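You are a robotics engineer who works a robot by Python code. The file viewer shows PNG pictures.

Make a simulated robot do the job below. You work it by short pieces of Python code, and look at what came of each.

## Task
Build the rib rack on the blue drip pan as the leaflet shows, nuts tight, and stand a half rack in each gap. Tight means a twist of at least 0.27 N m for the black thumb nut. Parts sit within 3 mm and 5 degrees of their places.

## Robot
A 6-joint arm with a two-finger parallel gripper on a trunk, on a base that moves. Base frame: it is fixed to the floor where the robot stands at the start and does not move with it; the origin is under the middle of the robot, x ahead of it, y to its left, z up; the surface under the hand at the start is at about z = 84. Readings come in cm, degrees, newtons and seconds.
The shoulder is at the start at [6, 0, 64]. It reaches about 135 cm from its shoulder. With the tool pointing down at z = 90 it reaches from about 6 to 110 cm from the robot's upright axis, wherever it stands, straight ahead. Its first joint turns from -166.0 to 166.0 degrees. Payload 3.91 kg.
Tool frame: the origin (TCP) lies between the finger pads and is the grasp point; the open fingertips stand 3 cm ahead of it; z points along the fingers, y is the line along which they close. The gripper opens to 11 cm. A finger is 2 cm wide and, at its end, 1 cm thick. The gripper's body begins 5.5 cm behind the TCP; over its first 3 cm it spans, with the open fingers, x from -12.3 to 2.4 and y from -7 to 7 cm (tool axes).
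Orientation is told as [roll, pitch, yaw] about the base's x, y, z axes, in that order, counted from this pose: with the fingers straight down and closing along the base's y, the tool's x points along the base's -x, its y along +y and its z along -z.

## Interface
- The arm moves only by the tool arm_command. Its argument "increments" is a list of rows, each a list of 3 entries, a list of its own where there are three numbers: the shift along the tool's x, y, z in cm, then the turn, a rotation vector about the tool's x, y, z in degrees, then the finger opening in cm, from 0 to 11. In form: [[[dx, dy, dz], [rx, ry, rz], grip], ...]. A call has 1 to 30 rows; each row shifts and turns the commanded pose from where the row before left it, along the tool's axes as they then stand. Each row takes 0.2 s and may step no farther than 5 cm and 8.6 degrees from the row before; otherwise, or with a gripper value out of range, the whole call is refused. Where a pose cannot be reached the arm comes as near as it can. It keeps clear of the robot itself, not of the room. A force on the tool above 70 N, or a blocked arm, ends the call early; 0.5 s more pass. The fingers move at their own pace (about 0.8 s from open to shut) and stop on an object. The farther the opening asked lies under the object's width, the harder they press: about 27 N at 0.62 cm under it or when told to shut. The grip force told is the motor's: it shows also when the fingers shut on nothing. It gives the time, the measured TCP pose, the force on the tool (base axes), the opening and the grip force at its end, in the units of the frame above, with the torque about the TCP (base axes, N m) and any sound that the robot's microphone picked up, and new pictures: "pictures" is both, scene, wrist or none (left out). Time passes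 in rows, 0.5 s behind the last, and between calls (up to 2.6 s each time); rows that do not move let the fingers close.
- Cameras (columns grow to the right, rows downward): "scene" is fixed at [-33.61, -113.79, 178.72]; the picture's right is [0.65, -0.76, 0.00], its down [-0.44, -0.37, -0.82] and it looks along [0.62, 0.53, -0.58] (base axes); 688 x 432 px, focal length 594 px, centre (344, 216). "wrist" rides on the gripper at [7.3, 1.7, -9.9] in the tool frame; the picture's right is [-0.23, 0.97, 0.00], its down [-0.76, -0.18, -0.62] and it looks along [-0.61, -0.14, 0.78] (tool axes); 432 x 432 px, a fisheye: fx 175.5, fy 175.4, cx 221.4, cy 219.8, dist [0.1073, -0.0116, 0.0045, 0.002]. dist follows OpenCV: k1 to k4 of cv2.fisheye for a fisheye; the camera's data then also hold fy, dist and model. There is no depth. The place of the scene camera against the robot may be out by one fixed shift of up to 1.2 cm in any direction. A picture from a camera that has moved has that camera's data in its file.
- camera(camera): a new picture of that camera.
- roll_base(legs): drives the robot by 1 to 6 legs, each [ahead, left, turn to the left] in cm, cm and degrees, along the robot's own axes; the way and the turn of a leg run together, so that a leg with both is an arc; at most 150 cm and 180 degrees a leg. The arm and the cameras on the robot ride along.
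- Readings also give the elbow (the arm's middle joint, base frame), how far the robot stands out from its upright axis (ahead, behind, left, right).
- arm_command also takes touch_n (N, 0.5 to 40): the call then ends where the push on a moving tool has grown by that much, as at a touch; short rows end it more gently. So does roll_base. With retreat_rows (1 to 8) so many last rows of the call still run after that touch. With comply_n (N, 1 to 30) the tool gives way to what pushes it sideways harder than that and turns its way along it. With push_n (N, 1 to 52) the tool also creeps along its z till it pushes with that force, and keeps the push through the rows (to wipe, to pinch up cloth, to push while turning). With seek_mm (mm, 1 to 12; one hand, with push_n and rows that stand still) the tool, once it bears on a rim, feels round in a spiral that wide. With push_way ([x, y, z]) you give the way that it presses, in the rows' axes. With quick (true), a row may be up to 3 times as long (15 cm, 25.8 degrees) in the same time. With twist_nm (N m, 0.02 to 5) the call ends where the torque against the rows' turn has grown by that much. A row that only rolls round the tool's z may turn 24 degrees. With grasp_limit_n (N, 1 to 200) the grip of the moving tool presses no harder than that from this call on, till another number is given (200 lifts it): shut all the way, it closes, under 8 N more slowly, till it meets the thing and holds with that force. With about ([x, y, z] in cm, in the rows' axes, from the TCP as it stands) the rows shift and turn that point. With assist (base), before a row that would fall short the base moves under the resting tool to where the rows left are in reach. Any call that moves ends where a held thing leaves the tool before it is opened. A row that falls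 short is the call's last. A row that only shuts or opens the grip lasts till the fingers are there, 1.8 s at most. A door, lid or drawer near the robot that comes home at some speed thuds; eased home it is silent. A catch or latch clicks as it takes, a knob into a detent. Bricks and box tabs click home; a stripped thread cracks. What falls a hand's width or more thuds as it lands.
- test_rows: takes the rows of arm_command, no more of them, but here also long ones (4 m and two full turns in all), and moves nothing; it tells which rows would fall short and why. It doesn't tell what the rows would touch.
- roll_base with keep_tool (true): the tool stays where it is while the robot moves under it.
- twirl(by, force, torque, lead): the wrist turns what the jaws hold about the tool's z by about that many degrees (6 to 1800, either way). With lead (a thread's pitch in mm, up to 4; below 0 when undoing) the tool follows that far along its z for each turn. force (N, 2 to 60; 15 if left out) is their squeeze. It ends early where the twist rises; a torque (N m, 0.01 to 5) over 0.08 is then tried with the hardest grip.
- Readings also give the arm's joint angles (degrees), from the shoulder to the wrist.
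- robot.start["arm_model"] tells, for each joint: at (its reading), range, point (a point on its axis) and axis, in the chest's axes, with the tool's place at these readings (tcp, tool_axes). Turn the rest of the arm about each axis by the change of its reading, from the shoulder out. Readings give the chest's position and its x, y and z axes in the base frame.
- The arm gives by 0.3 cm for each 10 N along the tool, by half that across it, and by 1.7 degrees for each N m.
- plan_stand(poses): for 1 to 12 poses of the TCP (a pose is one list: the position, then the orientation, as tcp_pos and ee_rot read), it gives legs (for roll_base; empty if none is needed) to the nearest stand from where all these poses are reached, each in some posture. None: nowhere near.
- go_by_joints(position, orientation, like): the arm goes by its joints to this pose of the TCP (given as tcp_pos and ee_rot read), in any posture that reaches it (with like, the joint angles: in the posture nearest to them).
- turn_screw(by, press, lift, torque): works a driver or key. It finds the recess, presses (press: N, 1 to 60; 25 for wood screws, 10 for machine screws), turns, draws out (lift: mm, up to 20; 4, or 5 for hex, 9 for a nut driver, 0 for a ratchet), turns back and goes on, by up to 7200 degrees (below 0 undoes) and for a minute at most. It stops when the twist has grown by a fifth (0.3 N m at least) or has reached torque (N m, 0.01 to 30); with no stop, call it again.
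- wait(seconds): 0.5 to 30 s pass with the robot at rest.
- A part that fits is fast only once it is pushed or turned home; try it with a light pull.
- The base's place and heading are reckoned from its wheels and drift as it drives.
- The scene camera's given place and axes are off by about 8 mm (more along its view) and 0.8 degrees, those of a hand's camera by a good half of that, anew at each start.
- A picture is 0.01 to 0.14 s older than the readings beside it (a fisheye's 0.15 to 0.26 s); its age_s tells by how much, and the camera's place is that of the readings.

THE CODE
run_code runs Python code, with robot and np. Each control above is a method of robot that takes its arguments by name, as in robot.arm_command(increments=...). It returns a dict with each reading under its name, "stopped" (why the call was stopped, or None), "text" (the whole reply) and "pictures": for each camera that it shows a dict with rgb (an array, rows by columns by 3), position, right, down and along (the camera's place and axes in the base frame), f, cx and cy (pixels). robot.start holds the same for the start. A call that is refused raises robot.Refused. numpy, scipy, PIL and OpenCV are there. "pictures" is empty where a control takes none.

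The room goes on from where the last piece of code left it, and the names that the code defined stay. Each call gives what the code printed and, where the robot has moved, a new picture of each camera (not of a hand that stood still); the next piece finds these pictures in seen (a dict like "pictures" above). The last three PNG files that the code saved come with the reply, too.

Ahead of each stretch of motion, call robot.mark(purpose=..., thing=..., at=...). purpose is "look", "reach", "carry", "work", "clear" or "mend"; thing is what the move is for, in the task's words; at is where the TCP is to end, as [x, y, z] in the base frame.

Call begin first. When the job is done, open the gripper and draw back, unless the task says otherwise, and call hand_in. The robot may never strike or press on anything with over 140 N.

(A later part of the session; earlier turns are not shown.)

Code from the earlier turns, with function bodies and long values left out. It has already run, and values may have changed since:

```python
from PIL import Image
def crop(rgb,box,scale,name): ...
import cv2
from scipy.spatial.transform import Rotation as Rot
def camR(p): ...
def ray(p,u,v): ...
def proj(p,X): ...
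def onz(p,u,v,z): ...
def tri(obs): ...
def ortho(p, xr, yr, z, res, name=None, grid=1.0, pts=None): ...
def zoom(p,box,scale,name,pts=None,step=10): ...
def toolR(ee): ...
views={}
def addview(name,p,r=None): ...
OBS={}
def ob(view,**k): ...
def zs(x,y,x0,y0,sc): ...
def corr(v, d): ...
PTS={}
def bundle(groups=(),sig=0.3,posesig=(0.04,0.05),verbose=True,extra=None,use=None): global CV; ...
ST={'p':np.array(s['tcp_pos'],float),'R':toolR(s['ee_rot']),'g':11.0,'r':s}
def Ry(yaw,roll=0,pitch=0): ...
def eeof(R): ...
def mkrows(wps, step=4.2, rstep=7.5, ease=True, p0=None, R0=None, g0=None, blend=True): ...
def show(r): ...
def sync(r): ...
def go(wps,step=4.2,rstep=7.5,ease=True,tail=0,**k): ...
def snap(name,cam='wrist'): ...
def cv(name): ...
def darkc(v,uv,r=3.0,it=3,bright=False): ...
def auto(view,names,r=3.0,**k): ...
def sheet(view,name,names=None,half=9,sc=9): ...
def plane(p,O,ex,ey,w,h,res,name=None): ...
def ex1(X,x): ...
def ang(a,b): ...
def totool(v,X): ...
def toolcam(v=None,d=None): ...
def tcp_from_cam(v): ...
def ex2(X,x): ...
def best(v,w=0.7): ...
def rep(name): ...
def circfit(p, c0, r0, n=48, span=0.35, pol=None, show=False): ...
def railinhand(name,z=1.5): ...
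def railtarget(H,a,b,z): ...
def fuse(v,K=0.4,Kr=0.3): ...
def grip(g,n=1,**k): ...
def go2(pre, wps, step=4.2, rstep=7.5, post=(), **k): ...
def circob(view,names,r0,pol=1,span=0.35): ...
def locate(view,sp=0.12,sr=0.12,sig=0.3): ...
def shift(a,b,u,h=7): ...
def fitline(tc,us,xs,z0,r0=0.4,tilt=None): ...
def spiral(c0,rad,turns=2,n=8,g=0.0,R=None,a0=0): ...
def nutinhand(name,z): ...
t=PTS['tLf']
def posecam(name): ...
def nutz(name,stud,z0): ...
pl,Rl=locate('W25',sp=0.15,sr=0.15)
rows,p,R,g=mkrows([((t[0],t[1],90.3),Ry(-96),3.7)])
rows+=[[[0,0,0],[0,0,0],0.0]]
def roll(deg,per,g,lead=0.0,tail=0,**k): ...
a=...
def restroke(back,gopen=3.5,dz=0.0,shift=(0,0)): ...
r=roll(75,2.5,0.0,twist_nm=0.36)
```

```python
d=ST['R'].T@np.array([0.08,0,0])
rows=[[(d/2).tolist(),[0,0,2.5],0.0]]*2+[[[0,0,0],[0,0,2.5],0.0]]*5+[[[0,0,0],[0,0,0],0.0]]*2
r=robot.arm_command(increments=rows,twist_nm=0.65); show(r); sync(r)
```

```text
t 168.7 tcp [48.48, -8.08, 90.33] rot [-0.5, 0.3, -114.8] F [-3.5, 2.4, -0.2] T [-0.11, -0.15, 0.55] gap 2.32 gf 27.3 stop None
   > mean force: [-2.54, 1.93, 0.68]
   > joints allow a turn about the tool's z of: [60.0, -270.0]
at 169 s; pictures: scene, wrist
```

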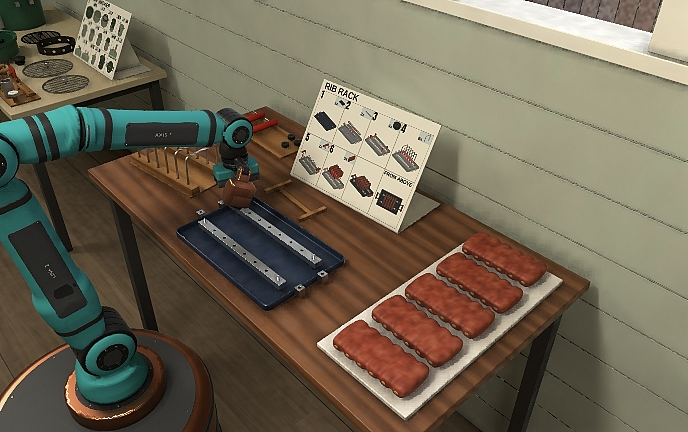

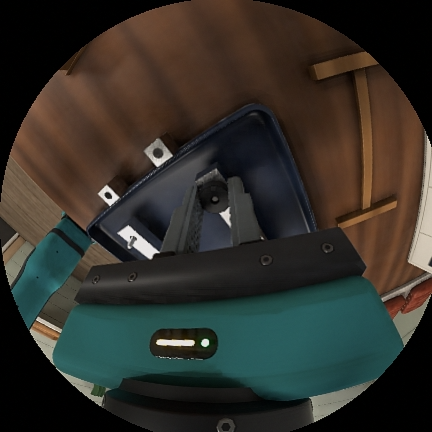

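```python
robot.mark(purpose='clear',thing='first black thumb nut',at=[48.6,-8.05,93.5])
grip(3.7)
ST['p']=np.array([48.6,-8.05,90.33]); ST['R']=toolR([-0.3,0.3,-116.2])
n=PTS['n1']
robot.mark(purpose='reach',thing='second black thumb nut',at=[n[0],n[1],87.7])
wps=[((48.6,-8.05,93.2),Ry(-110),3.7),((52,-5,96),Ry(-80),3.7),((62,3,98),Ry(-5),3.7),((80,10,96.5),Ry(66),3.7),((n[0],n[1],92.0),Ry(85),3.7)]
r=go(wps,4.6,8.3,tail=2)
v=rep('W28'); circob('W28',['n1','n2','n3'],0.33,span=0.6); pl,Rl=locate('W28',0.15,0.15)
S=snap('S28','scene'); print([shift('S0','S28',OBS[('S0',k)]) for k in('kLf','kRf','kRn','kLn')])
zoom(S,(190,185,330,300),8,'a.png')
```

```text
t 169.9 tcp [48.6, -8.15, 90.26] rot [-0.4, 0.3, -115.2] F [-1.0, 1.2, -0.5] T [0.01, 0.03, -0.01] gap 3.73 gf 0.1 stop None
   > mean force: [0.33, 0.21, -0.01]
   > joints allow a turn about the tool's z of: [60.0, -270.0]
t 175.7 tcp [87.97, 11.01, 91.96] rot [-0.2, -0.1, 85.3] F [-0.1, 0.3, 0.2] T [-0.01, 0.0, -0.01] gap 3.73 gf 0.1 stop None
   > mean force: [0.72, -0.27, 0.24]
   > joints allow a turn about the tool's z of: [250.0, -90.0]
   err [-0.096  0.187 -0.04 ] [ 0.083 -0.208  0.3  ] joints [-7.7, 22.9, 0.0, 75.9, 0.0, 80.8, -77.6]
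W28 cam in tool [  7.161   1.733 -10.049] rel cmd [ 7.01   1.842 -9.99 ]
   best [87.957 11.121 92.05 ] [-0.216 -0.089 85.314]  minus cmd [-0.109  0.298  0.05 ]
n1 [-0.115  0.254  0.   ] 0.34 0.104
n2 [-0.007  0.051  0.   ] 0.346 0.011
n3 [0.026 0.074 0.   ] 0.338 0.016
locate [87.973 11.091 91.965] [-0.188 -0.069 85.123] d [ 0.017 -0.031 -0.085 -0.017  0.03  -0.191] rms 0.7548244772492129
[array([-0.192,  0.072]), array([0.057, 0.047]), array([0.023, 0.024]), array([-0.036,  0.033])]
at 176 s; pictures: scene, wrist, a.png
```

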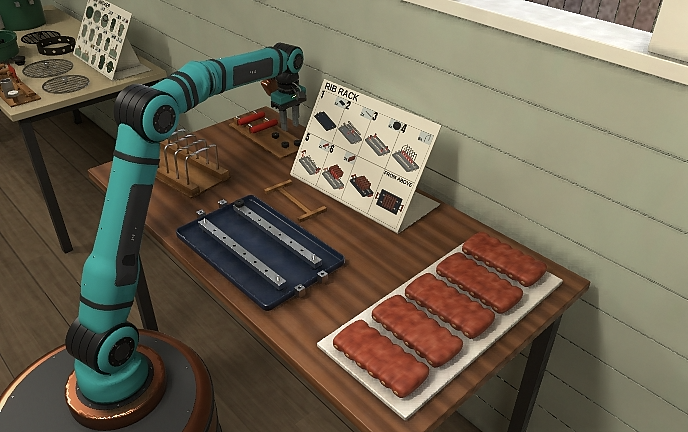

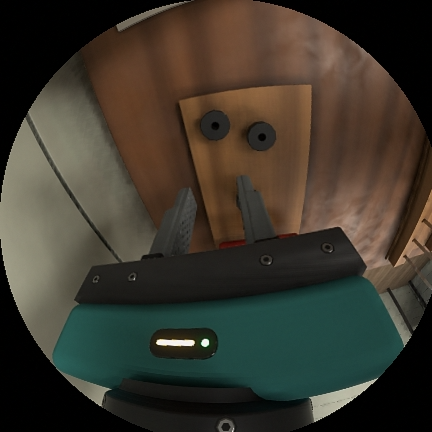

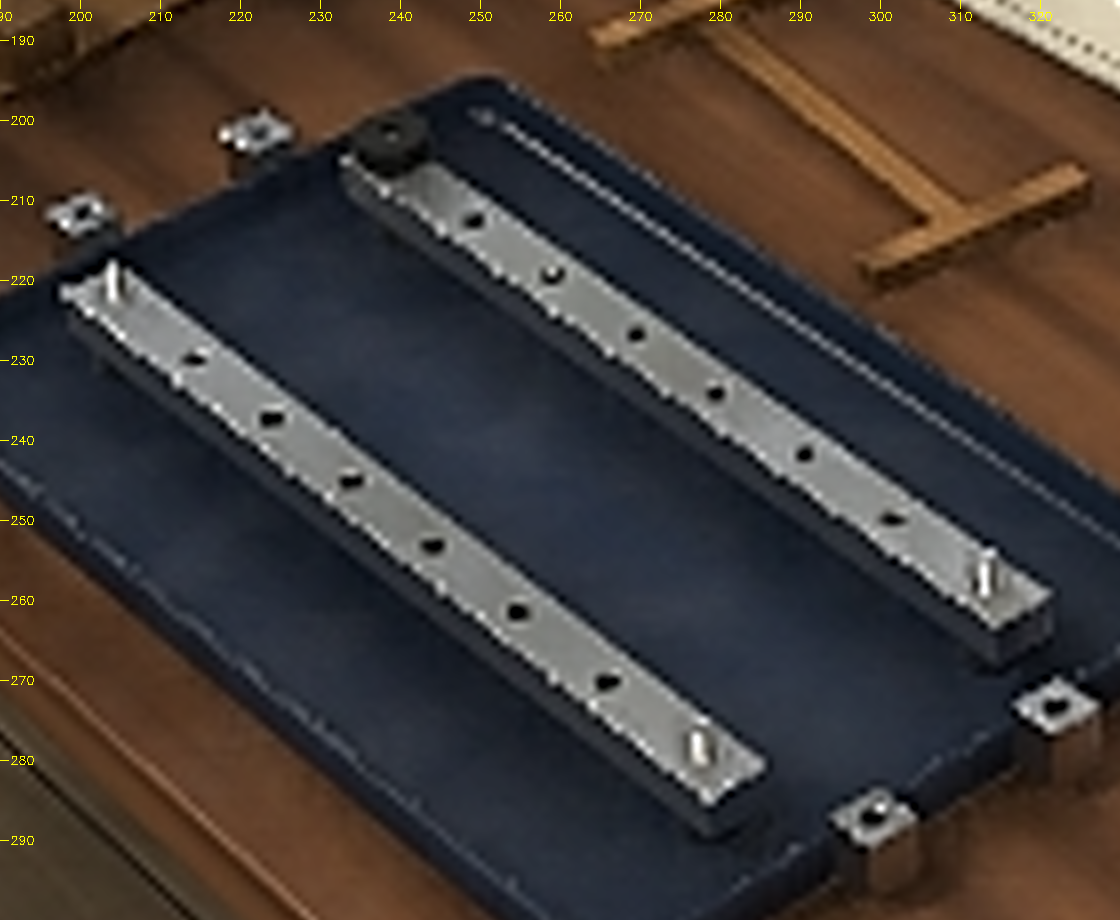

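```python
a=[cv2.resize(views[n]['rgb'][100:165,230:310],None,fx=7,fy=7,interpolation=cv2.INTER_CUBIC) for n in('S0','S24','S25','S28')]
Image.fromarray(np.vstack([np.hstack(a[:2]),np.hstack(a[2:])])).save('a.png')
zoom(np.clip(v['rgb'].astype(float)*1.6,0,255).astype(np.uint8),(150,70,330,260),5.5,'b.png',pts=[proj(cv('W28'),PTS[k]) for k in('n0','n1','n2','n3','tr0','tr1')])
```

```text
at 176 s; pictures: a.png, b.png
```

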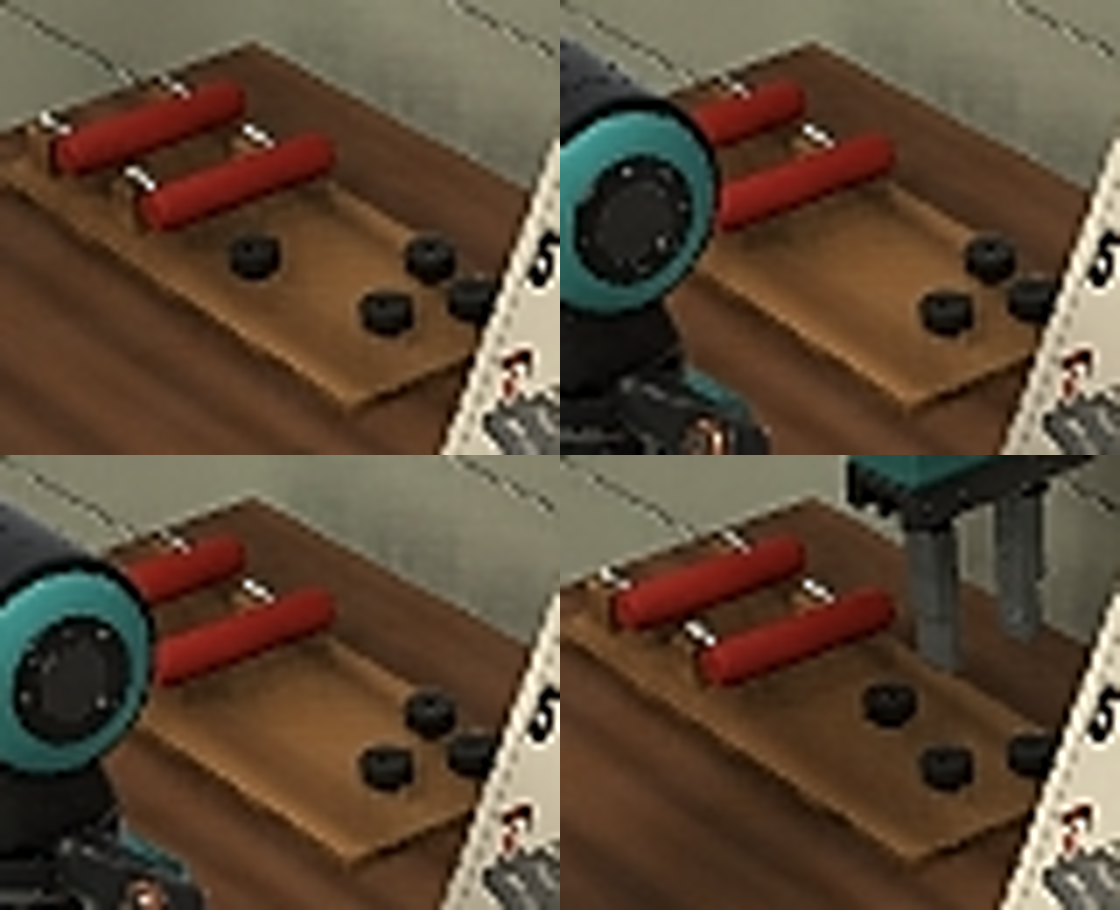

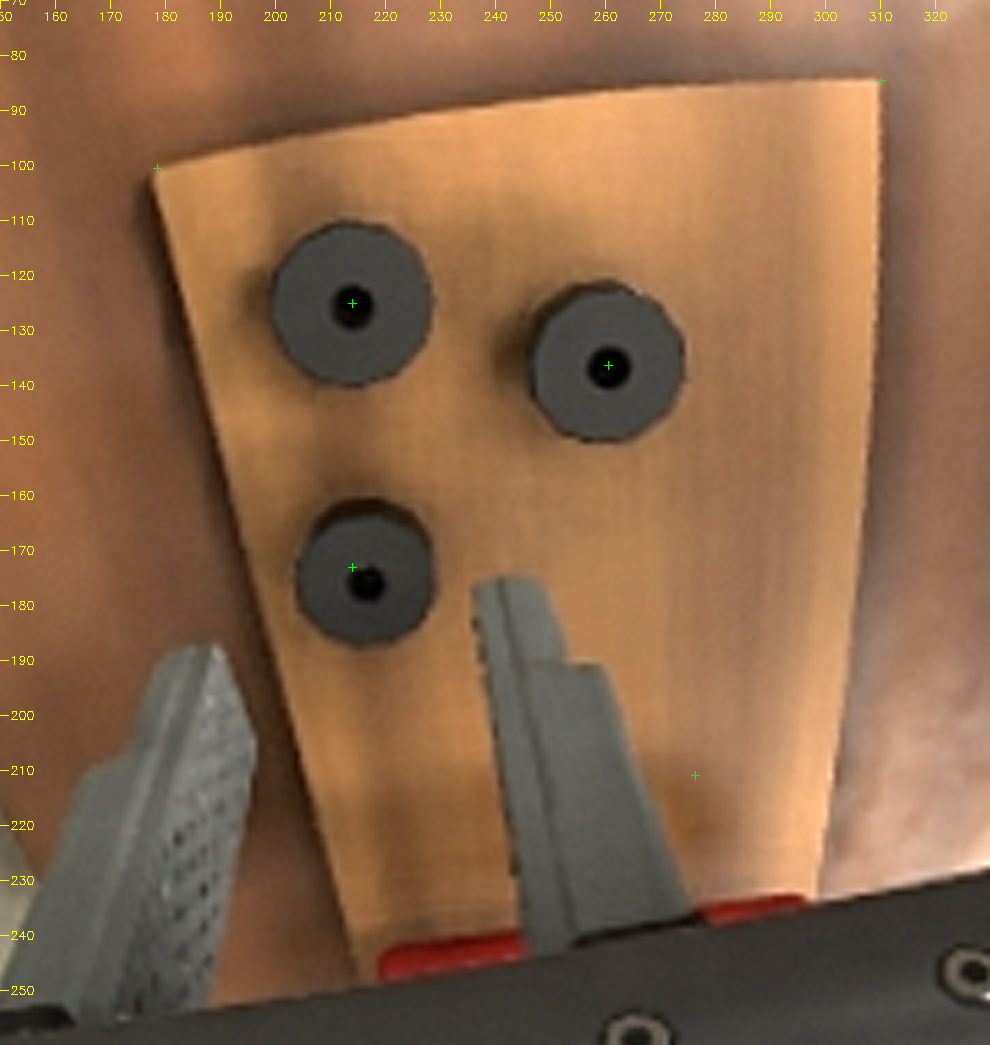

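```python
v=rep('W29'); S=snap('S29','scene')
zoom(np.clip(v['rgb'].astype(float)*1.6,0,255).astype(np.uint8),(150,70,330,260),5.5,'b.png',pts=[proj(cv('W29'),PTS[k]) for k in('n0','n1','n2','n3','tr0','tr1')])
zoom(S,(245,110,305,160),16,'a.png',step=5,pts=[proj(cv('S29'),PTS[k]) for k in('n0','n1','n2','n3')])
```

```text
W29 cam in tool [ 7.17   1.712 -9.999] rel cmd [ 7.018  1.821 -9.94 ]
   best [87.974 11.115 92.016] [-0.226 -0.101 85.293]  minus cmd [-0.092  0.292  0.016]
at 176 s; pictures: b.png, a.png
```

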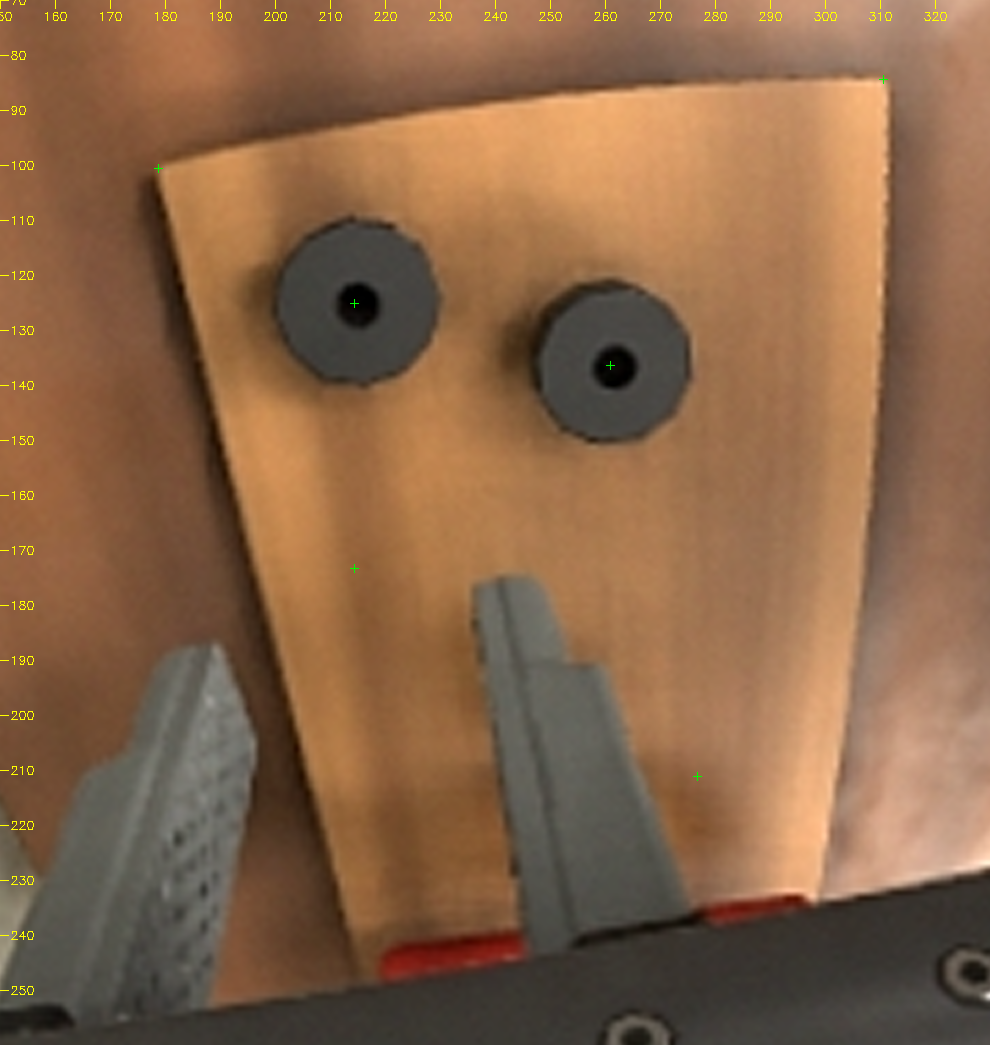

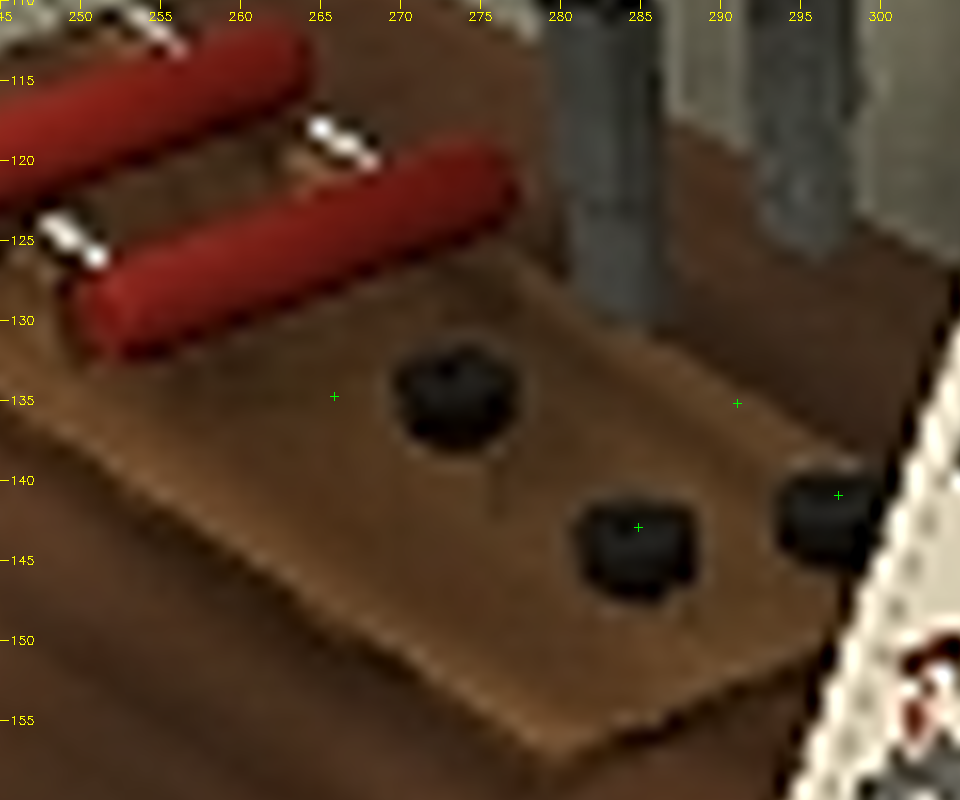

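```python
S=snap('S30','scene'); print(shift('S29','S30',np.array([273.4,135.])))
Sc=cv('S30'); u=OBS[('S0','n0')]+shift('S0','S30',OBS[('S0','n0')])*0
def blobc(view,u,r=6):
    return darkc(views[view],u,r)
d0=blobc('S0',(265.8,136))-proj(Sc,PTS['n0']); u=blobc('S30',(273.4,135))-d0
PTS['n1b']=onz(Sc,*u,85.9); print(PTS['n1b'])
n=PTS['n1b']
robot.mark(purpose='reach',thing='second black thumb nut',at=[n[0],n[1],87.7])
ST['p']=np.array([87.98,11.02,91.98]); ST['R']=toolR([-0.15,-0.05,85.15])
r=go([((n[0],n[1],91.0),Ry(81),3.7)],step=2.5,tail=2)
v=rep('W31'); circob('W31',['n2','n3'],0.33,span=0.6); pl,Rl=locate('W31',0.15,0.15)
c=posecam('W31'); X,rr,e=circfit(c,n,0.33,pol=1,span=0.7); print(X,rr,e)
zoom(np.clip(v['rgb'].astype(float)*1.6,0,255).astype(np.uint8),(130,50,330,260),5,'b.png',pts=[proj(c,X)])
```

```text
[ 0.012 -0.001]
[85.115 16.088 85.9  ]
t 177.5 tcp [85.17, 16.14, 91.05] rot [-0.1, 0.3, 81.1] F [0.2, 0.0, 0.1] T [-0.03, -0.02, -0.02] gap 3.73 gf 0.1 stop None
   > mean force: [-0.46, 0.06, -0.04]
   > joints allow a turn about the tool's z of: [240.0, -100.0]
   err [0.055 0.052 0.05 ] [-0.312 -0.052  0.1  ] joints [-11.6, 21.1, 0.0, 79.6, -0.2, 79.0, -69.5]
W31 cam in tool [ 7.212  1.564 -9.765] rel cmd [ 7.104  1.522 -9.85 ]
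   best [85.278 16.208 90.948] [-0.102  0.229 81.094]  minus cmd [ 0.163  0.119 -0.052]
n2 [0.074 0.114 0.   ] 0.344 0.034
n3 [0.056 0.123 0.   ] 0.34 0.01
locate [85.251 16.147 90.965] [-0.102  0.237 81.091] d [-0.027 -0.061  0.017 -0.008  0.002 -0.002] rms 0.01301348406326716
[85.097 16.119 85.9  ] 0.3362581335848377 0.02386902554524468
at 177 s; pictures: scene, wrist, b.png
```

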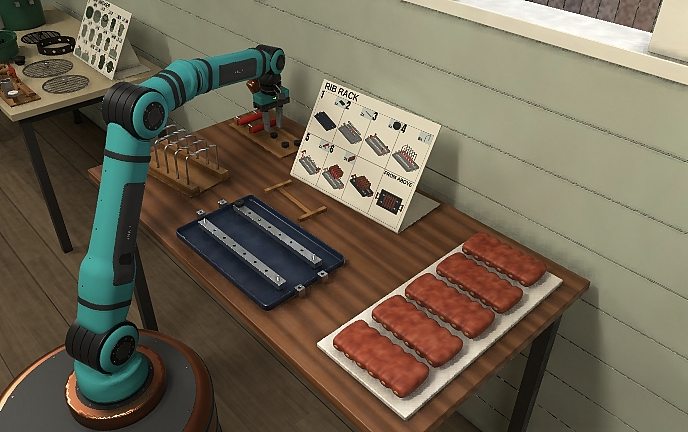

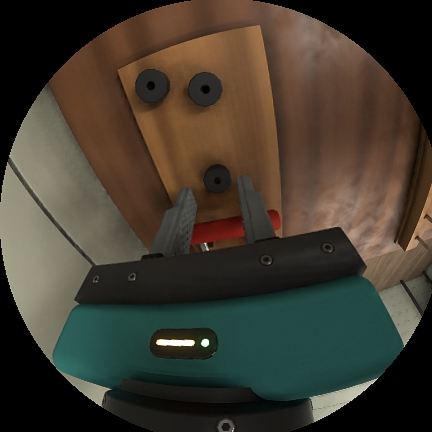

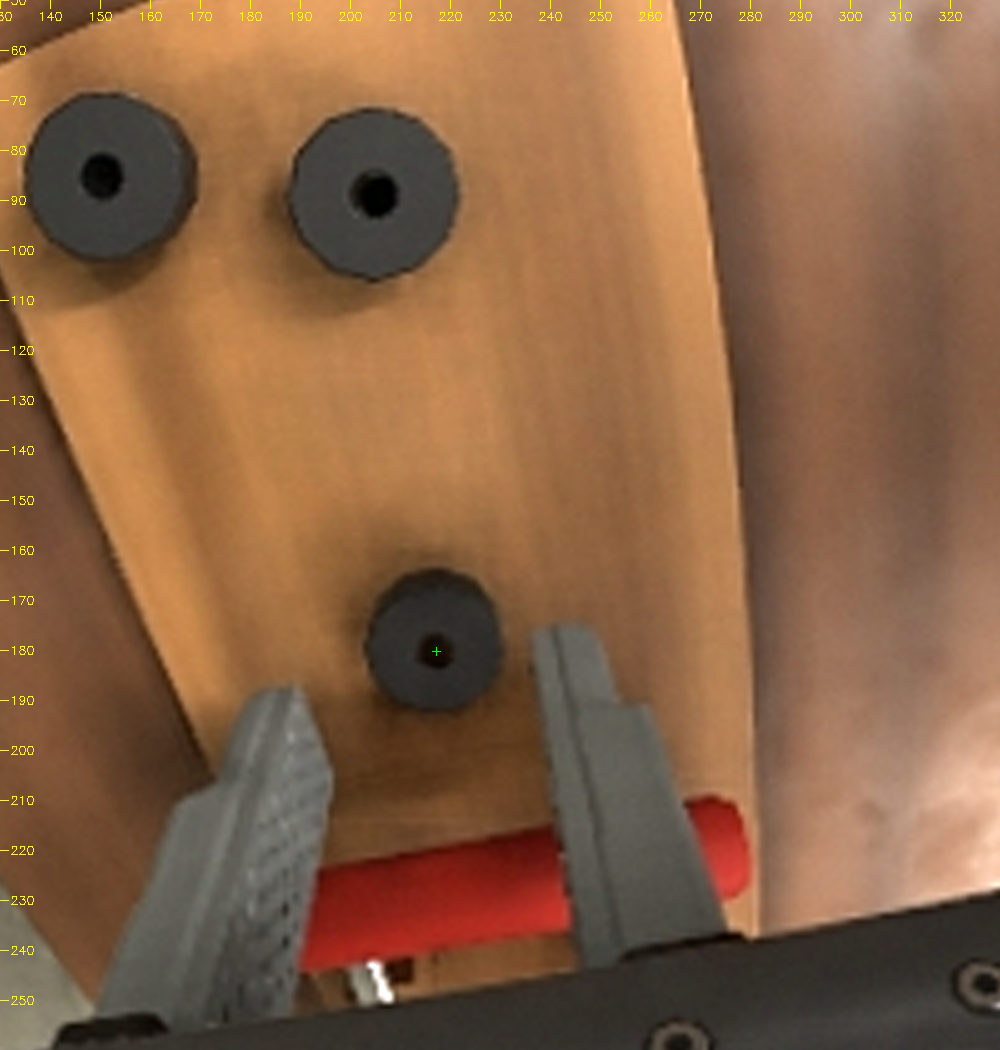

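```python
ST['p']=0.7*pl+0.3*ST['p']; ST['R']=Rot.from_matrix(np.array([Rl,ST['R']])).mean().as_matrix()
r=go2([],[((X[0],X[1],87.68),Ry(81),3.7)],step=2.0,post=[0.0])
v=rep('W32'); circob('W32',['n2','n3'],0.33,span=0.6); pl,Rl=locate('W32'); zN=pl[2]-85.9; nutinhand('W32',zN)
```

```text
t 179.4 tcp [84.98, 16.44, 87.83] rot [0.0, 0.3, 81.1] F [0.0, 0.5, -0.2] T [0.0, 0.01, -0.02] gap 2.44 gf 26.8 stop None
   > joints allow a turn about the tool's z of: [240.0, -100.0]
W32 cam in tool [ 7.335  1.522 -9.872] rel cmd [  6.987   1.675 -10.06 ]
   best [85.101 16.411 87.797] [ 0.004  0.292 81.102]  minus cmd [0.004 0.292 0.117]
n2 [ 0.078 -0.009  0.   ] 0.352 0.011
n3 [ 0.126 -0.026  0.   ] 0.339 0.01
locate [85.081 16.397 87.684] [ 0.011  0.275 81.085] d [-0.02  -0.015 -0.113  0.018  0.005 -0.017] rms 0.09267084593948566
nut in hand [0.26  0.033 1.784] 0.35 0.016
at 179 s; pictures: scene, wrist
```

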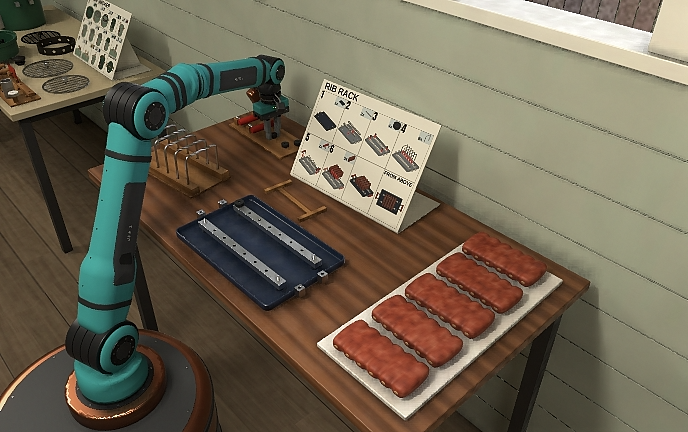

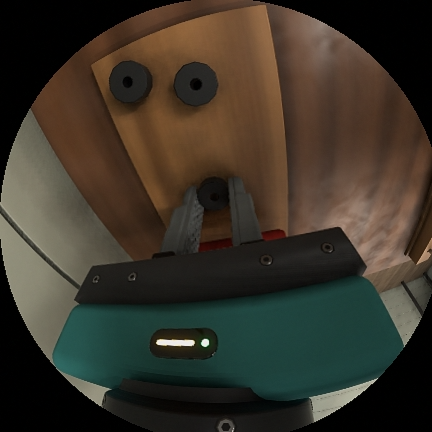

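```python
def carrynut(stud,off,zN,yaw,via,name,refs,thing):
    t=PTS[stud]; R=Ry(yaw); p=np.array([t[0],t[1],88.22+1.5+zN+0.5])-R@np.array([off[0],off[1],0])
    robot.mark(purpose='carry',thing=thing,at=(p-[0,0,0.9]).tolist())
    rows,p1,R1,g=mkrows(via+[(p+[0,0,1.5],R,0.0)],4.4,8.0)
    rows2,p2,R2,g=mkrows([(p,R,0.0)],0.5,8,False,p0=p1,R0=R1,g0=0.0)
    rows+=rows2+[[[0,0,0],[0,0,0],0.0]]
    r=robot.arm_command(increments=rows); show(r); ST.update(p=p2,R=R2,r=r)
    if r['stopped']: sync(r)
    v=rep(name); o=nutinhand(name,zN)
    circob(name,[k for k in refs if k[0]!='k'],0.4); circob(name,[k for k in refs if k[0]=='k'],0.39)
    pl,Rl=locate(name,0.15,0.15); print('nut axis - stud',(pl+Rl@[o[0],o[1],3.2]-t))
    return pl,Rl,o
ST['p']=0.8*pl+0.2*ST['p']
pl,Rl,o=carrynut('tLn',(0.26,0.02),zN,84,[((85.0,16.0,91.5),None,0.0),((79,12,95.5),Ry(81.5),0.0),((58,0,96),Ry(83),0.0),((41,-5.5,95.5),Ry(84),0.0)],'W33',['N1','N2','F1','F2'],'second black thumb nut')
zoom(views['W33'],(40,0,330,260),4,'a.png',step=20,pts=[proj(posecam('W33'),PTS[k]) for k in PTS if k[0] in'FNk'])
```

```text
t 183.9 tcp [37.74, -7.14, 92.08] rot [0.2, 0.0, 84.0] F [-0.4, -0.2, -0.3] T [0.0, -0.01, 0.0] gap 2.44 gf 27.2 stop None
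   > joints allow a turn about the tool's z of: [270.0, -70.0]
W33 cam in tool [ 7.154  1.706 -9.894] rel cmd [ 7.685  1.639 -9.976]
   best [37.748 -7.027 92.06 ] [ 0.218  0.019 83.973]  minus cmd [-0.016 -0.418  0.056]
nut in hand [ 0.272 -0.002  1.784] 0.346 0.011
N1 [-0.111  0.143  0.   ] 0.392 0.016
N2 [-0.1    0.148  0.   ] 0.403 0.008
F1 [-0.025  0.208  0.   ] 0.384 0.017
F2 [-0.015  0.203  0.   ] 0.386 0.018
locate [37.88  -7.144 91.979] [ 0.265  0.018 83.767] d [ 0.132 -0.118 -0.081  0.005  0.047 -0.206] rms 0.18126597476944745
nut axis - stud [ 0.12  -0.549  0.556]
at 184 s; pictures: scene, wrist, a.png
```

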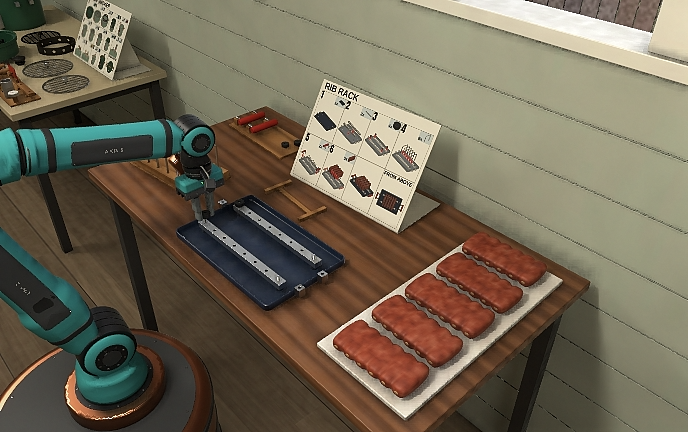

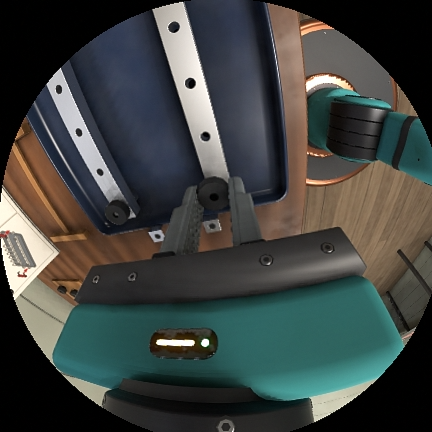

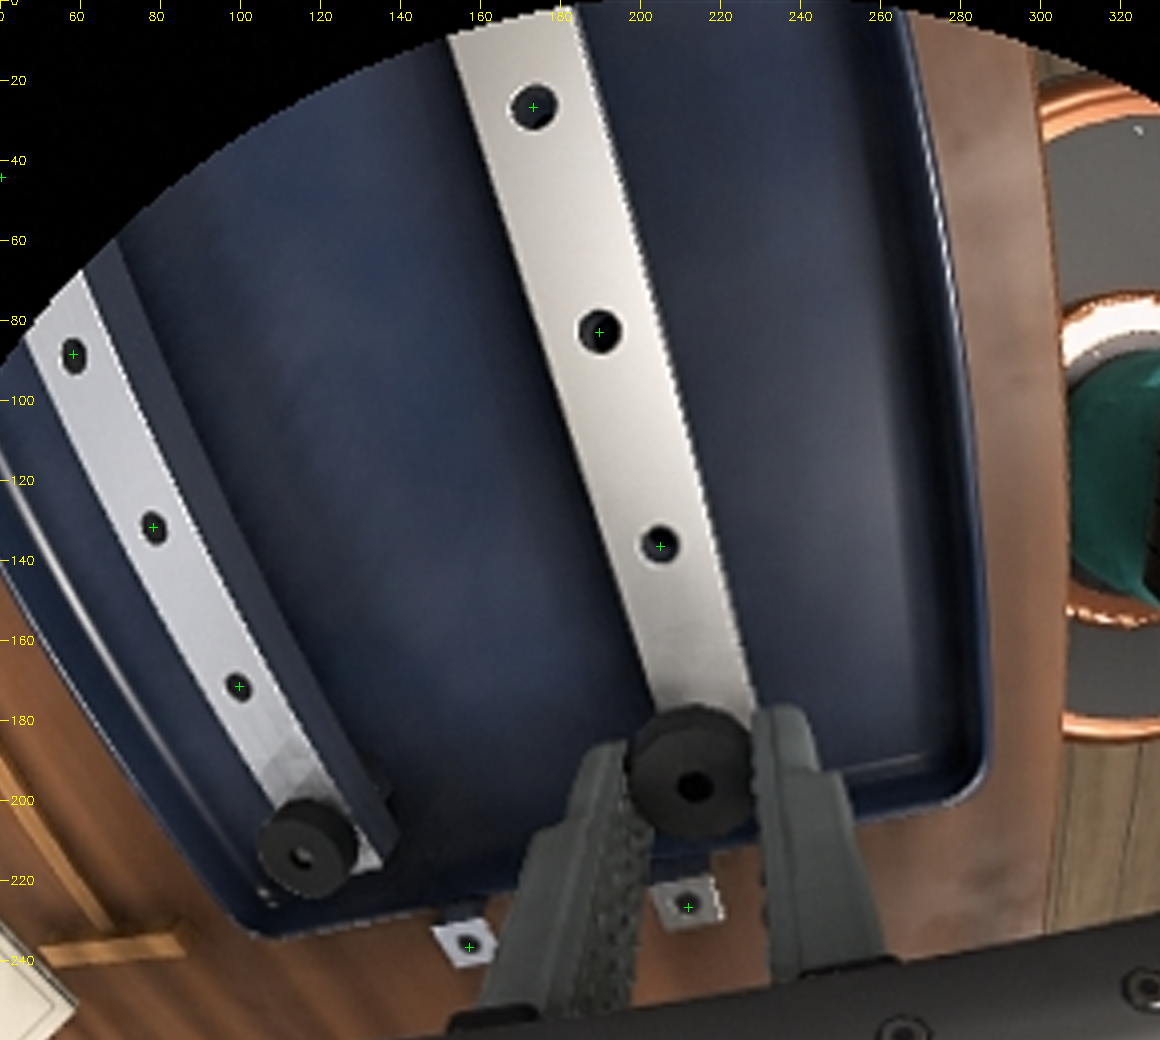

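```python
def nudge(d,name,refs,stud,o,step=0.25):
    r=go([(ST['p']+np.array(d),None,None)],step=step,ease=False,tail=1)
    v=snap(name)
    circob(name,[k for k in refs if k[0]!='k'],0.4); circob(name,[k for k in refs if k[0]=='k'],0.39)
    pl,Rl=locate(name,0.15,0.15); e=pl+Rl@[o[0],o[1],3.2]-PTS[stud]; print('nut axis - stud',e,'chest',r['chest position'])
    return pl,Rl,e
print(ST['r']['chest position'])
ST['p']=pl.copy()
pl,Rl,e=nudge([-0.1,0.48,-0.3],'W34',['N1','N2','F1','F2'],'tLn',o)
```

```text
[6.04, 0.05, 63.9]
t 184.9 tcp [37.74, -6.54, 91.74] rot [0.3, 0.0, 84.0] F [0.1, 0.7, -0.6] T [-0.04, 0.05, -0.01] gap 2.44 gf 26.7 stop None
   > joints allow a turn about the tool's z of: [260.0, -70.0]
   err [-0.04   0.124  0.061] [0.031 0.298 0.   ] joints [11.7, -26.3, 0.0, 128.4, 0.0, 78.1, -95.7]
W34 cam in tool [ 7.355  1.823 -9.861] rel cmd [ 7.236  1.823 -9.931]
N1 [-0.152  0.12   0.   ] 0.391 0.01
N2 [-0.149  0.117  0.   ] 0.4 0.01
F1 [-0.068  0.183  0.   ] 0.38 0.017
F2 [-0.067  0.18   0.   ] 0.391 0.013
locate [37.809 -6.689 91.623] [ 0.295 -0.011 83.794] d [ 0.152 -0.135 -0.079 -0.004  0.032 -0.201] rms 0.17295539352069117
nut axis - stud [ 0.049 -0.092  0.2  ] chest [6.04, 0.05, 63.9]
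at 185 s; pictures: scene, wrist
```

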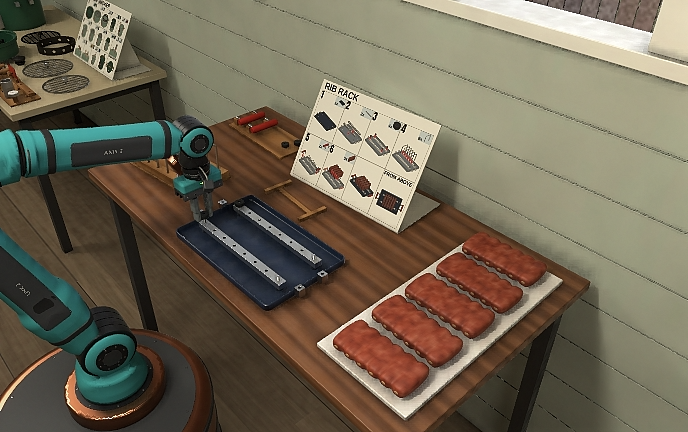

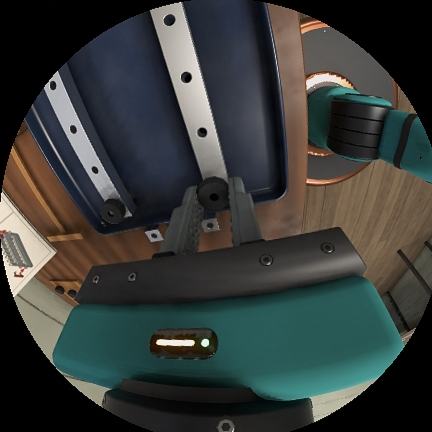

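```python
ST['p']=pl.copy()
q=pl+[-0.06,0.08,0]
r=go([(q-[0,0,0.1],None,0.0),(q-[0,0,1.1],None,0.0)],step=0.12,ease=False,touch_n=4)
v=snap('W35'); circob('W35',['N1','N2','F1','F2'],0.4); pl,Rl=locate('W35',0.15,0.15); o=nutinhand('W35',zN); print('nut axis - stud',pl+Rl@[o[0],o[1],3.2]-PTS['tLn'],'nut top',pl[2]-zN)
```

```text
t 187.8 tcp [37.7, -6.56, 90.79] rot [0.1, 0.0, 84.0] F [1.7, -1.2, -0.6] T [0.02, -0.04, 0.02] gap 2.44 gf 26.8 stop stopped in row 10: the force on the tool changed by as much as was asked; the commanded pose now lies on the row's line, as far along as the tool got
   > joints allow a turn about the tool's z of: [260.0, -70.0]
   > stopped in row 10: the force on the tool changed by as much as was asked; the commanded pose now lies on the row's line, as far along as the tool got
W35 cam in tool [ 7.209  1.833 -9.767] rel cmd [ 7.209  1.833 -9.767]
N1 [-0.119  0.151  0.   ] 0.4 0.008
N2 [-0.11   0.138  0.   ] 0.403 0.009
F1 [-0.038  0.218  0.   ] 0.391 0.016
F2 [-0.038  0.212  0.   ] 0.391 0.012
locate [37.725 -6.567 90.584] [ 0.143 -0.062 83.78 ] d [ 0.111 -0.102 -0.104  0.002  0.034 -0.234] rms 0.15970393776424044
nut in hand [ 0.278 -0.004  1.784] 0.345 0.014
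nut axis - stud [-0.026  0.026 -0.839] nut top 88.8002054906543
at 188 s; pictures: scene, wrist
```

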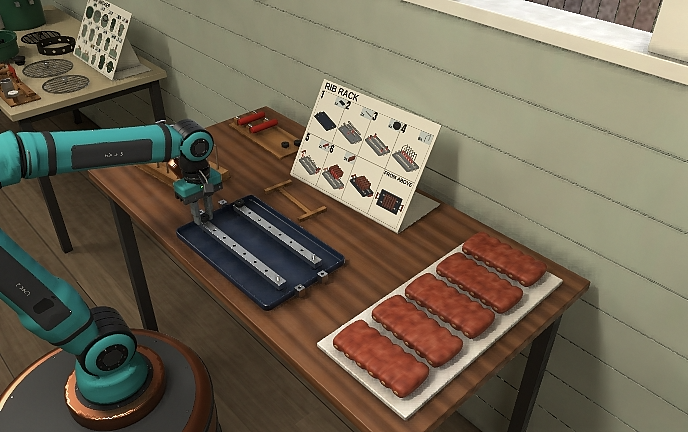

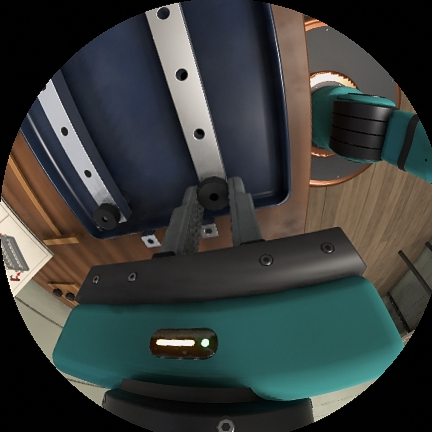

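```python
robot.mark(purpose='work',thing='second black thumb nut',at=[37.72,-6.86,90.3])
rows=[[[0,0,0],[0,0,8.5],0.0]]*30
r=robot.arm_command(increments=rows,about=[0.27,0.0,0.0],push_n=3,twist_nm=0.2); show(r); sync(r); print(r['joint angles'])
v=rep('W36'); o=nutinhand('W36',zN)
```

```text
t 194.5 tcp [37.3, -7.02, 90.46] rot [0.3, -0.3, -170.3] F [-3.8, -4.1, 2.5] T [-0.31, -0.07, 0.03] gap 2.4 gf 26.8 stop None
   > joints allow a turn about the tool's z of: [10.0, -330.0]
[12.3, -26.6, 0.0, 129.8, -0.4, 76.8, 158.2]
W36 cam in tool [ 7.296  1.521 -9.851] rel cmd [ 7.296  1.521 -9.851]
   best [37.273 -6.897 90.403] [   0.324   -0.218 -170.338]  minus cmd [-0.027  0.123 -0.057]
nut in hand [ 0.278 -0.004  1.784] 0.367 0.016
at 195 s; pictures: scene, wrist
```

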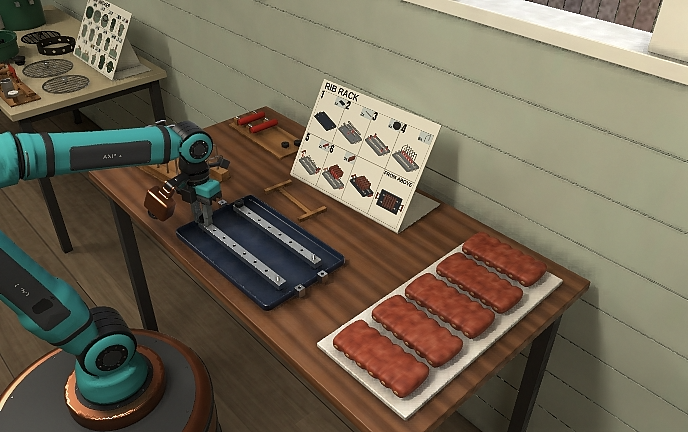

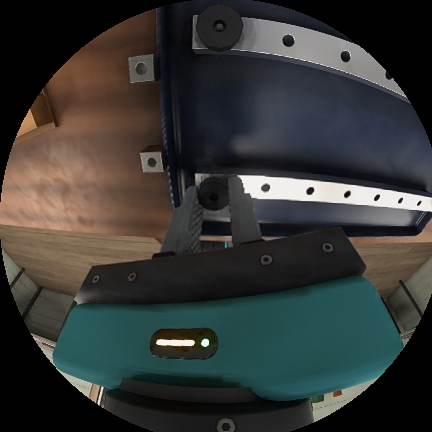

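```python
r=restroke(320,shift=(0.245,0.015),dz=-0.02)
r=roll(322,14,0.0,lead=0.13,twist_nm=0.15)
```

```text
t 199.3 tcp [37.54, -6.84, 90.45] rot [0.0, -0.1, 149.2] F [1.4, -1.6, 0.1] T [0.01, -0.02, -0.01] gap 2.43 gf 27.0 stop None
   > joints allow a turn about the tool's z of: [330.0, -10.0]
   j7 -161.6
t 204.8 tcp [37.41, -6.99, 90.44] rot [0.2, -0.1, -172.8] F [0.2, -9.1, 3.7] T [-0.06, 0.04, 0.0] gap 2.43 gf 26.9 stop None
   > joints allow a turn about the tool's z of: [10.0, -330.0]
   j7 160.8
at 205 s; pictures: scene, wrist
```

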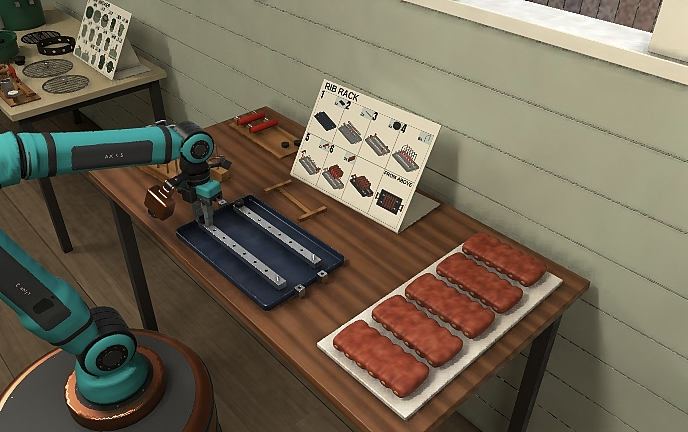

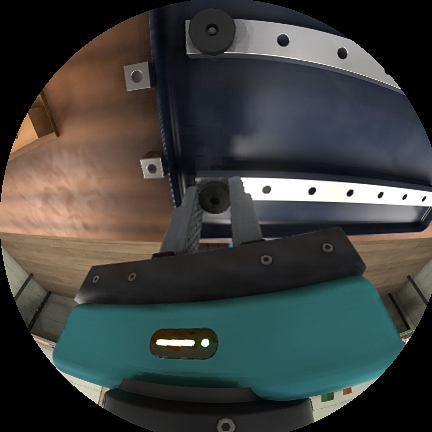

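```python
def pancheck(name):
    S=snap(name,'scene'); print('pan px',[np.round(shift('S0',name,np.array(u)),2).tolist() for u in(OBS[('S0','kRf')],OBS[('S0','kRn')],(265,306),(343,257),(251,197),OBS[('S0','kLf')])])
pancheck('S37')
v=rep('W37'); o=nutinhand('W37',1.85)
a=[cv2.resize(np.clip(views[n]['rgb'][172:220,190:240].astype(float)*3,0,255).astype(np.uint8),None,fx=11,fy=11,interpolation=cv2.INTER_CUBIC) for n in('W36','W37')]
Image.fromarray(np.hstack(a)).save('a.png')
```

```text
pan px [[-0.16, -0.06], [-0.04, 0.15], [0.0, 0.12], [0.11, 0.02], [6.36, -1.77], [2.87, -1.59]]
W37 cam in tool [ 7.458  1.503 -9.938] rel cmd [  7.28    1.554 -10.035]
   best [37.488 -6.835 90.452] [   0.204   -0.105 -172.872]  minus cmd [-0.056  0.171  0.088]
nut in hand [-0.109 -0.048  1.85 ] 0.377 0.021
at 205 s; pictures: a.png
```

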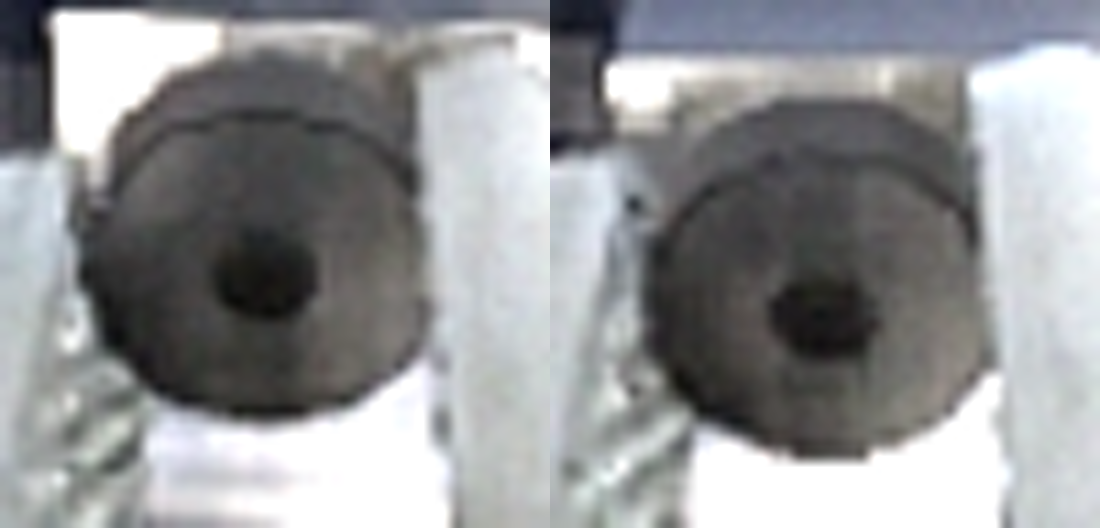

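```python
r=restroke(322,shift=(0.0,-0.09),dz=0.03)
r=roll(322,14,0.0,lead=0.12,twist_nm=0.15)
v=rep('W38'); o=nutinhand('W38',1.85)
a=[cv2.resize(np.clip(views[n]['rgb'][172:220,190:240].astype(float)*3,0,255).astype(np.uint8),None,fx=11,fy=11,interpolation=cv2.INTER_CUBIC) for n in('W37','W38')]
Image.fromarray(np.hstack(a)).save('a.png')
```

```text
t 210.0 tcp [37.47, -6.92, 90.09] rot [0.0, -0.1, 149.4] F [-2.2, 1.0, 2.6] T [-0.02, 0.08, -0.03] gap 2.48 gf 26.8 stop None
   > joints allow a turn about the tool's z of: [330.0, -10.0]
   j7 -161.9
t 211.5 tcp [37.5, -6.91, 90.09] rot [0.3, -0.3, 102.5] F [-2.7, 0.0, -0.4] T [0.01, 0.01, -0.03] gap 2.48 gf 27.1 stop stopped in row 6: the torque grew by the amount asked; the commanded pose is now the measured one
   > joints allow a turn about the tool's z of: [280.0, -50.0]
   > stopped in row 6: the torque grew by the amount asked; the commanded pose is now the measured one
   j7 -114.8
W38 cam in tool [ 7.375  1.667 -9.85 ] rel cmd [ 7.375  1.667 -9.85 ]
   best [37.538 -6.941 90.041] [  0.272  -0.301 102.453]  minus cmd [ 0.038 -0.031 -0.049]
nut in hand [-0.257 -0.07   1.85 ] 0.358 0.013
at 211 s; pictures: scene, wrist, a.png
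```

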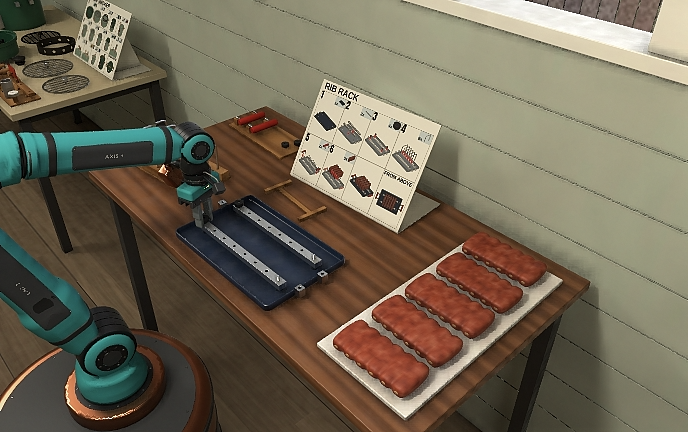

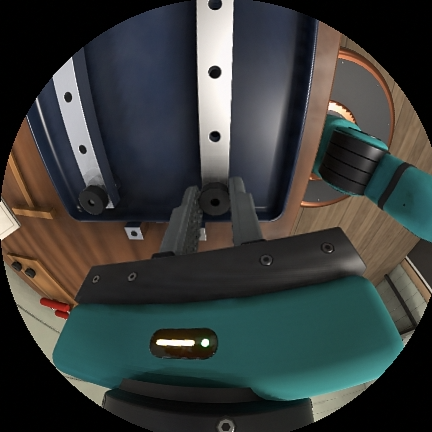

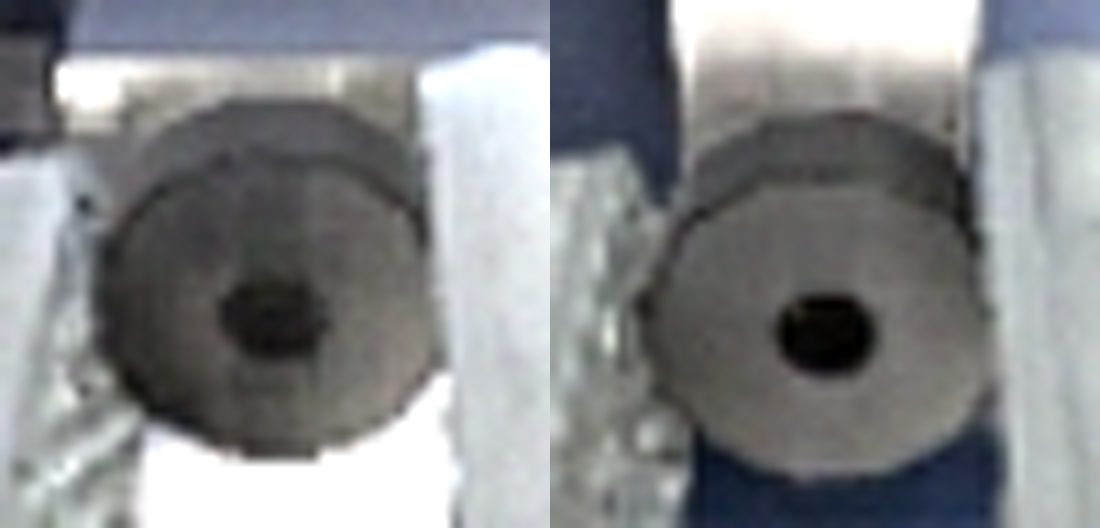

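```python
circob('W38',['N1','N2','F1','F2'],0.4); circob('W38',['kLf'],0.39); pl,Rl=locate('W38',0.15,0.15)
nutz('W38','bLn',88.5); nutz('W38','bLf',88.4)
circob('W37',['N1','N2','N3','F1','F2'],0.4); circob('W37',['kLf','kLn'],0.39); locate('W37',0.15,0.15); nutz('W37','bLn',88.6)
circob('W36',['N1','N2','N3','F1','F2'],0.4); circob('W36',['kLf','kLn'],0.39); locate('W36',0.15,0.15); nutz('W36','bLn',88.7)
S=snap('S38','scene'); zoom(S,(185,195,235,245),20,'a.png',step=5,pts=[proj(cv('S38'),PTS['bLn']+[0,0,d]) for d in(1.6,2.6,3.6)])
```

```text
N1 [ 0.2   -0.186  0.   ] 0.398 0.01
N2 [-0.107 -0.088  0.   ] 0.462 0.055
F1 [-0.065 -0.076  0.   ] 0.532 0.055
F2 [-0.023  0.196  0.   ] 0.453 0.056
kLf [-0.024 -0.088  0.   ] 0.461 0.049
locate [37.548 -6.853 90.138] [  0.327  -0.142 102.212] d [ 0.01   0.089  0.097 -0.167  0.019 -0.241] rms 1.5237717241617796
nut top [37.532 -6.841 88.694] miss [-0.191  0.015] 0.353
nut top [48.59  -7.904 88.455] miss [-0.067  0.126] 0.547
N1 [-0.24   0.106  0.   ] 0.394 0.017
N2 [-0.256  0.041  0.   ] 0.393 0.02
N3 [-0.282 -0.03   0.   ] 0.399 0.02
F1 [-0.075  0.08   0.   ] 0.405 0.008
F2 [-0.097  0.025  0.   ] 0.4 0.008
kLf [-0.186  0.149  0.   ] 0.41 0.007
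kLn [-0.224  0.182  0.   ] 0.408 0.018
locate [37.684 -6.89  90.323] [   0.051   -0.082 -173.013] d [ 0.196 -0.055 -0.129  0.155 -0.004 -0.141] rms 0.28773789370441044
nut top [37.717 -6.884 88.712] miss [-0.005 -0.028] 0.373
N1 [-0.057  0.122  0.   ] 0.382 0.021
N2 [-0.052  0.149  0.   ] 0.386 0.019
N3 [-0.049  0.169  0.   ] 0.379 0.025
F1 [-0.095  0.147  0.   ] 0.395 0.007
F2 [-0.097  0.164  0.   ] 0.392 0.009
kLf [-0.198  0.028  0.   ] 0.406 0.009
kLn [-0.126  0.019  0.   ] 0.394 0.019
locate [37.411 -6.926 90.491] [   0.202   -0.188 -170.56 ] d [ 0.139 -0.029  0.088  0.126 -0.01  -0.223] rms 0.2912309164134245
nut top [37.718 -6.886 88.771] miss [-0.004 -0.03 ] 0.368
at 211 s; pictures: a.png
```

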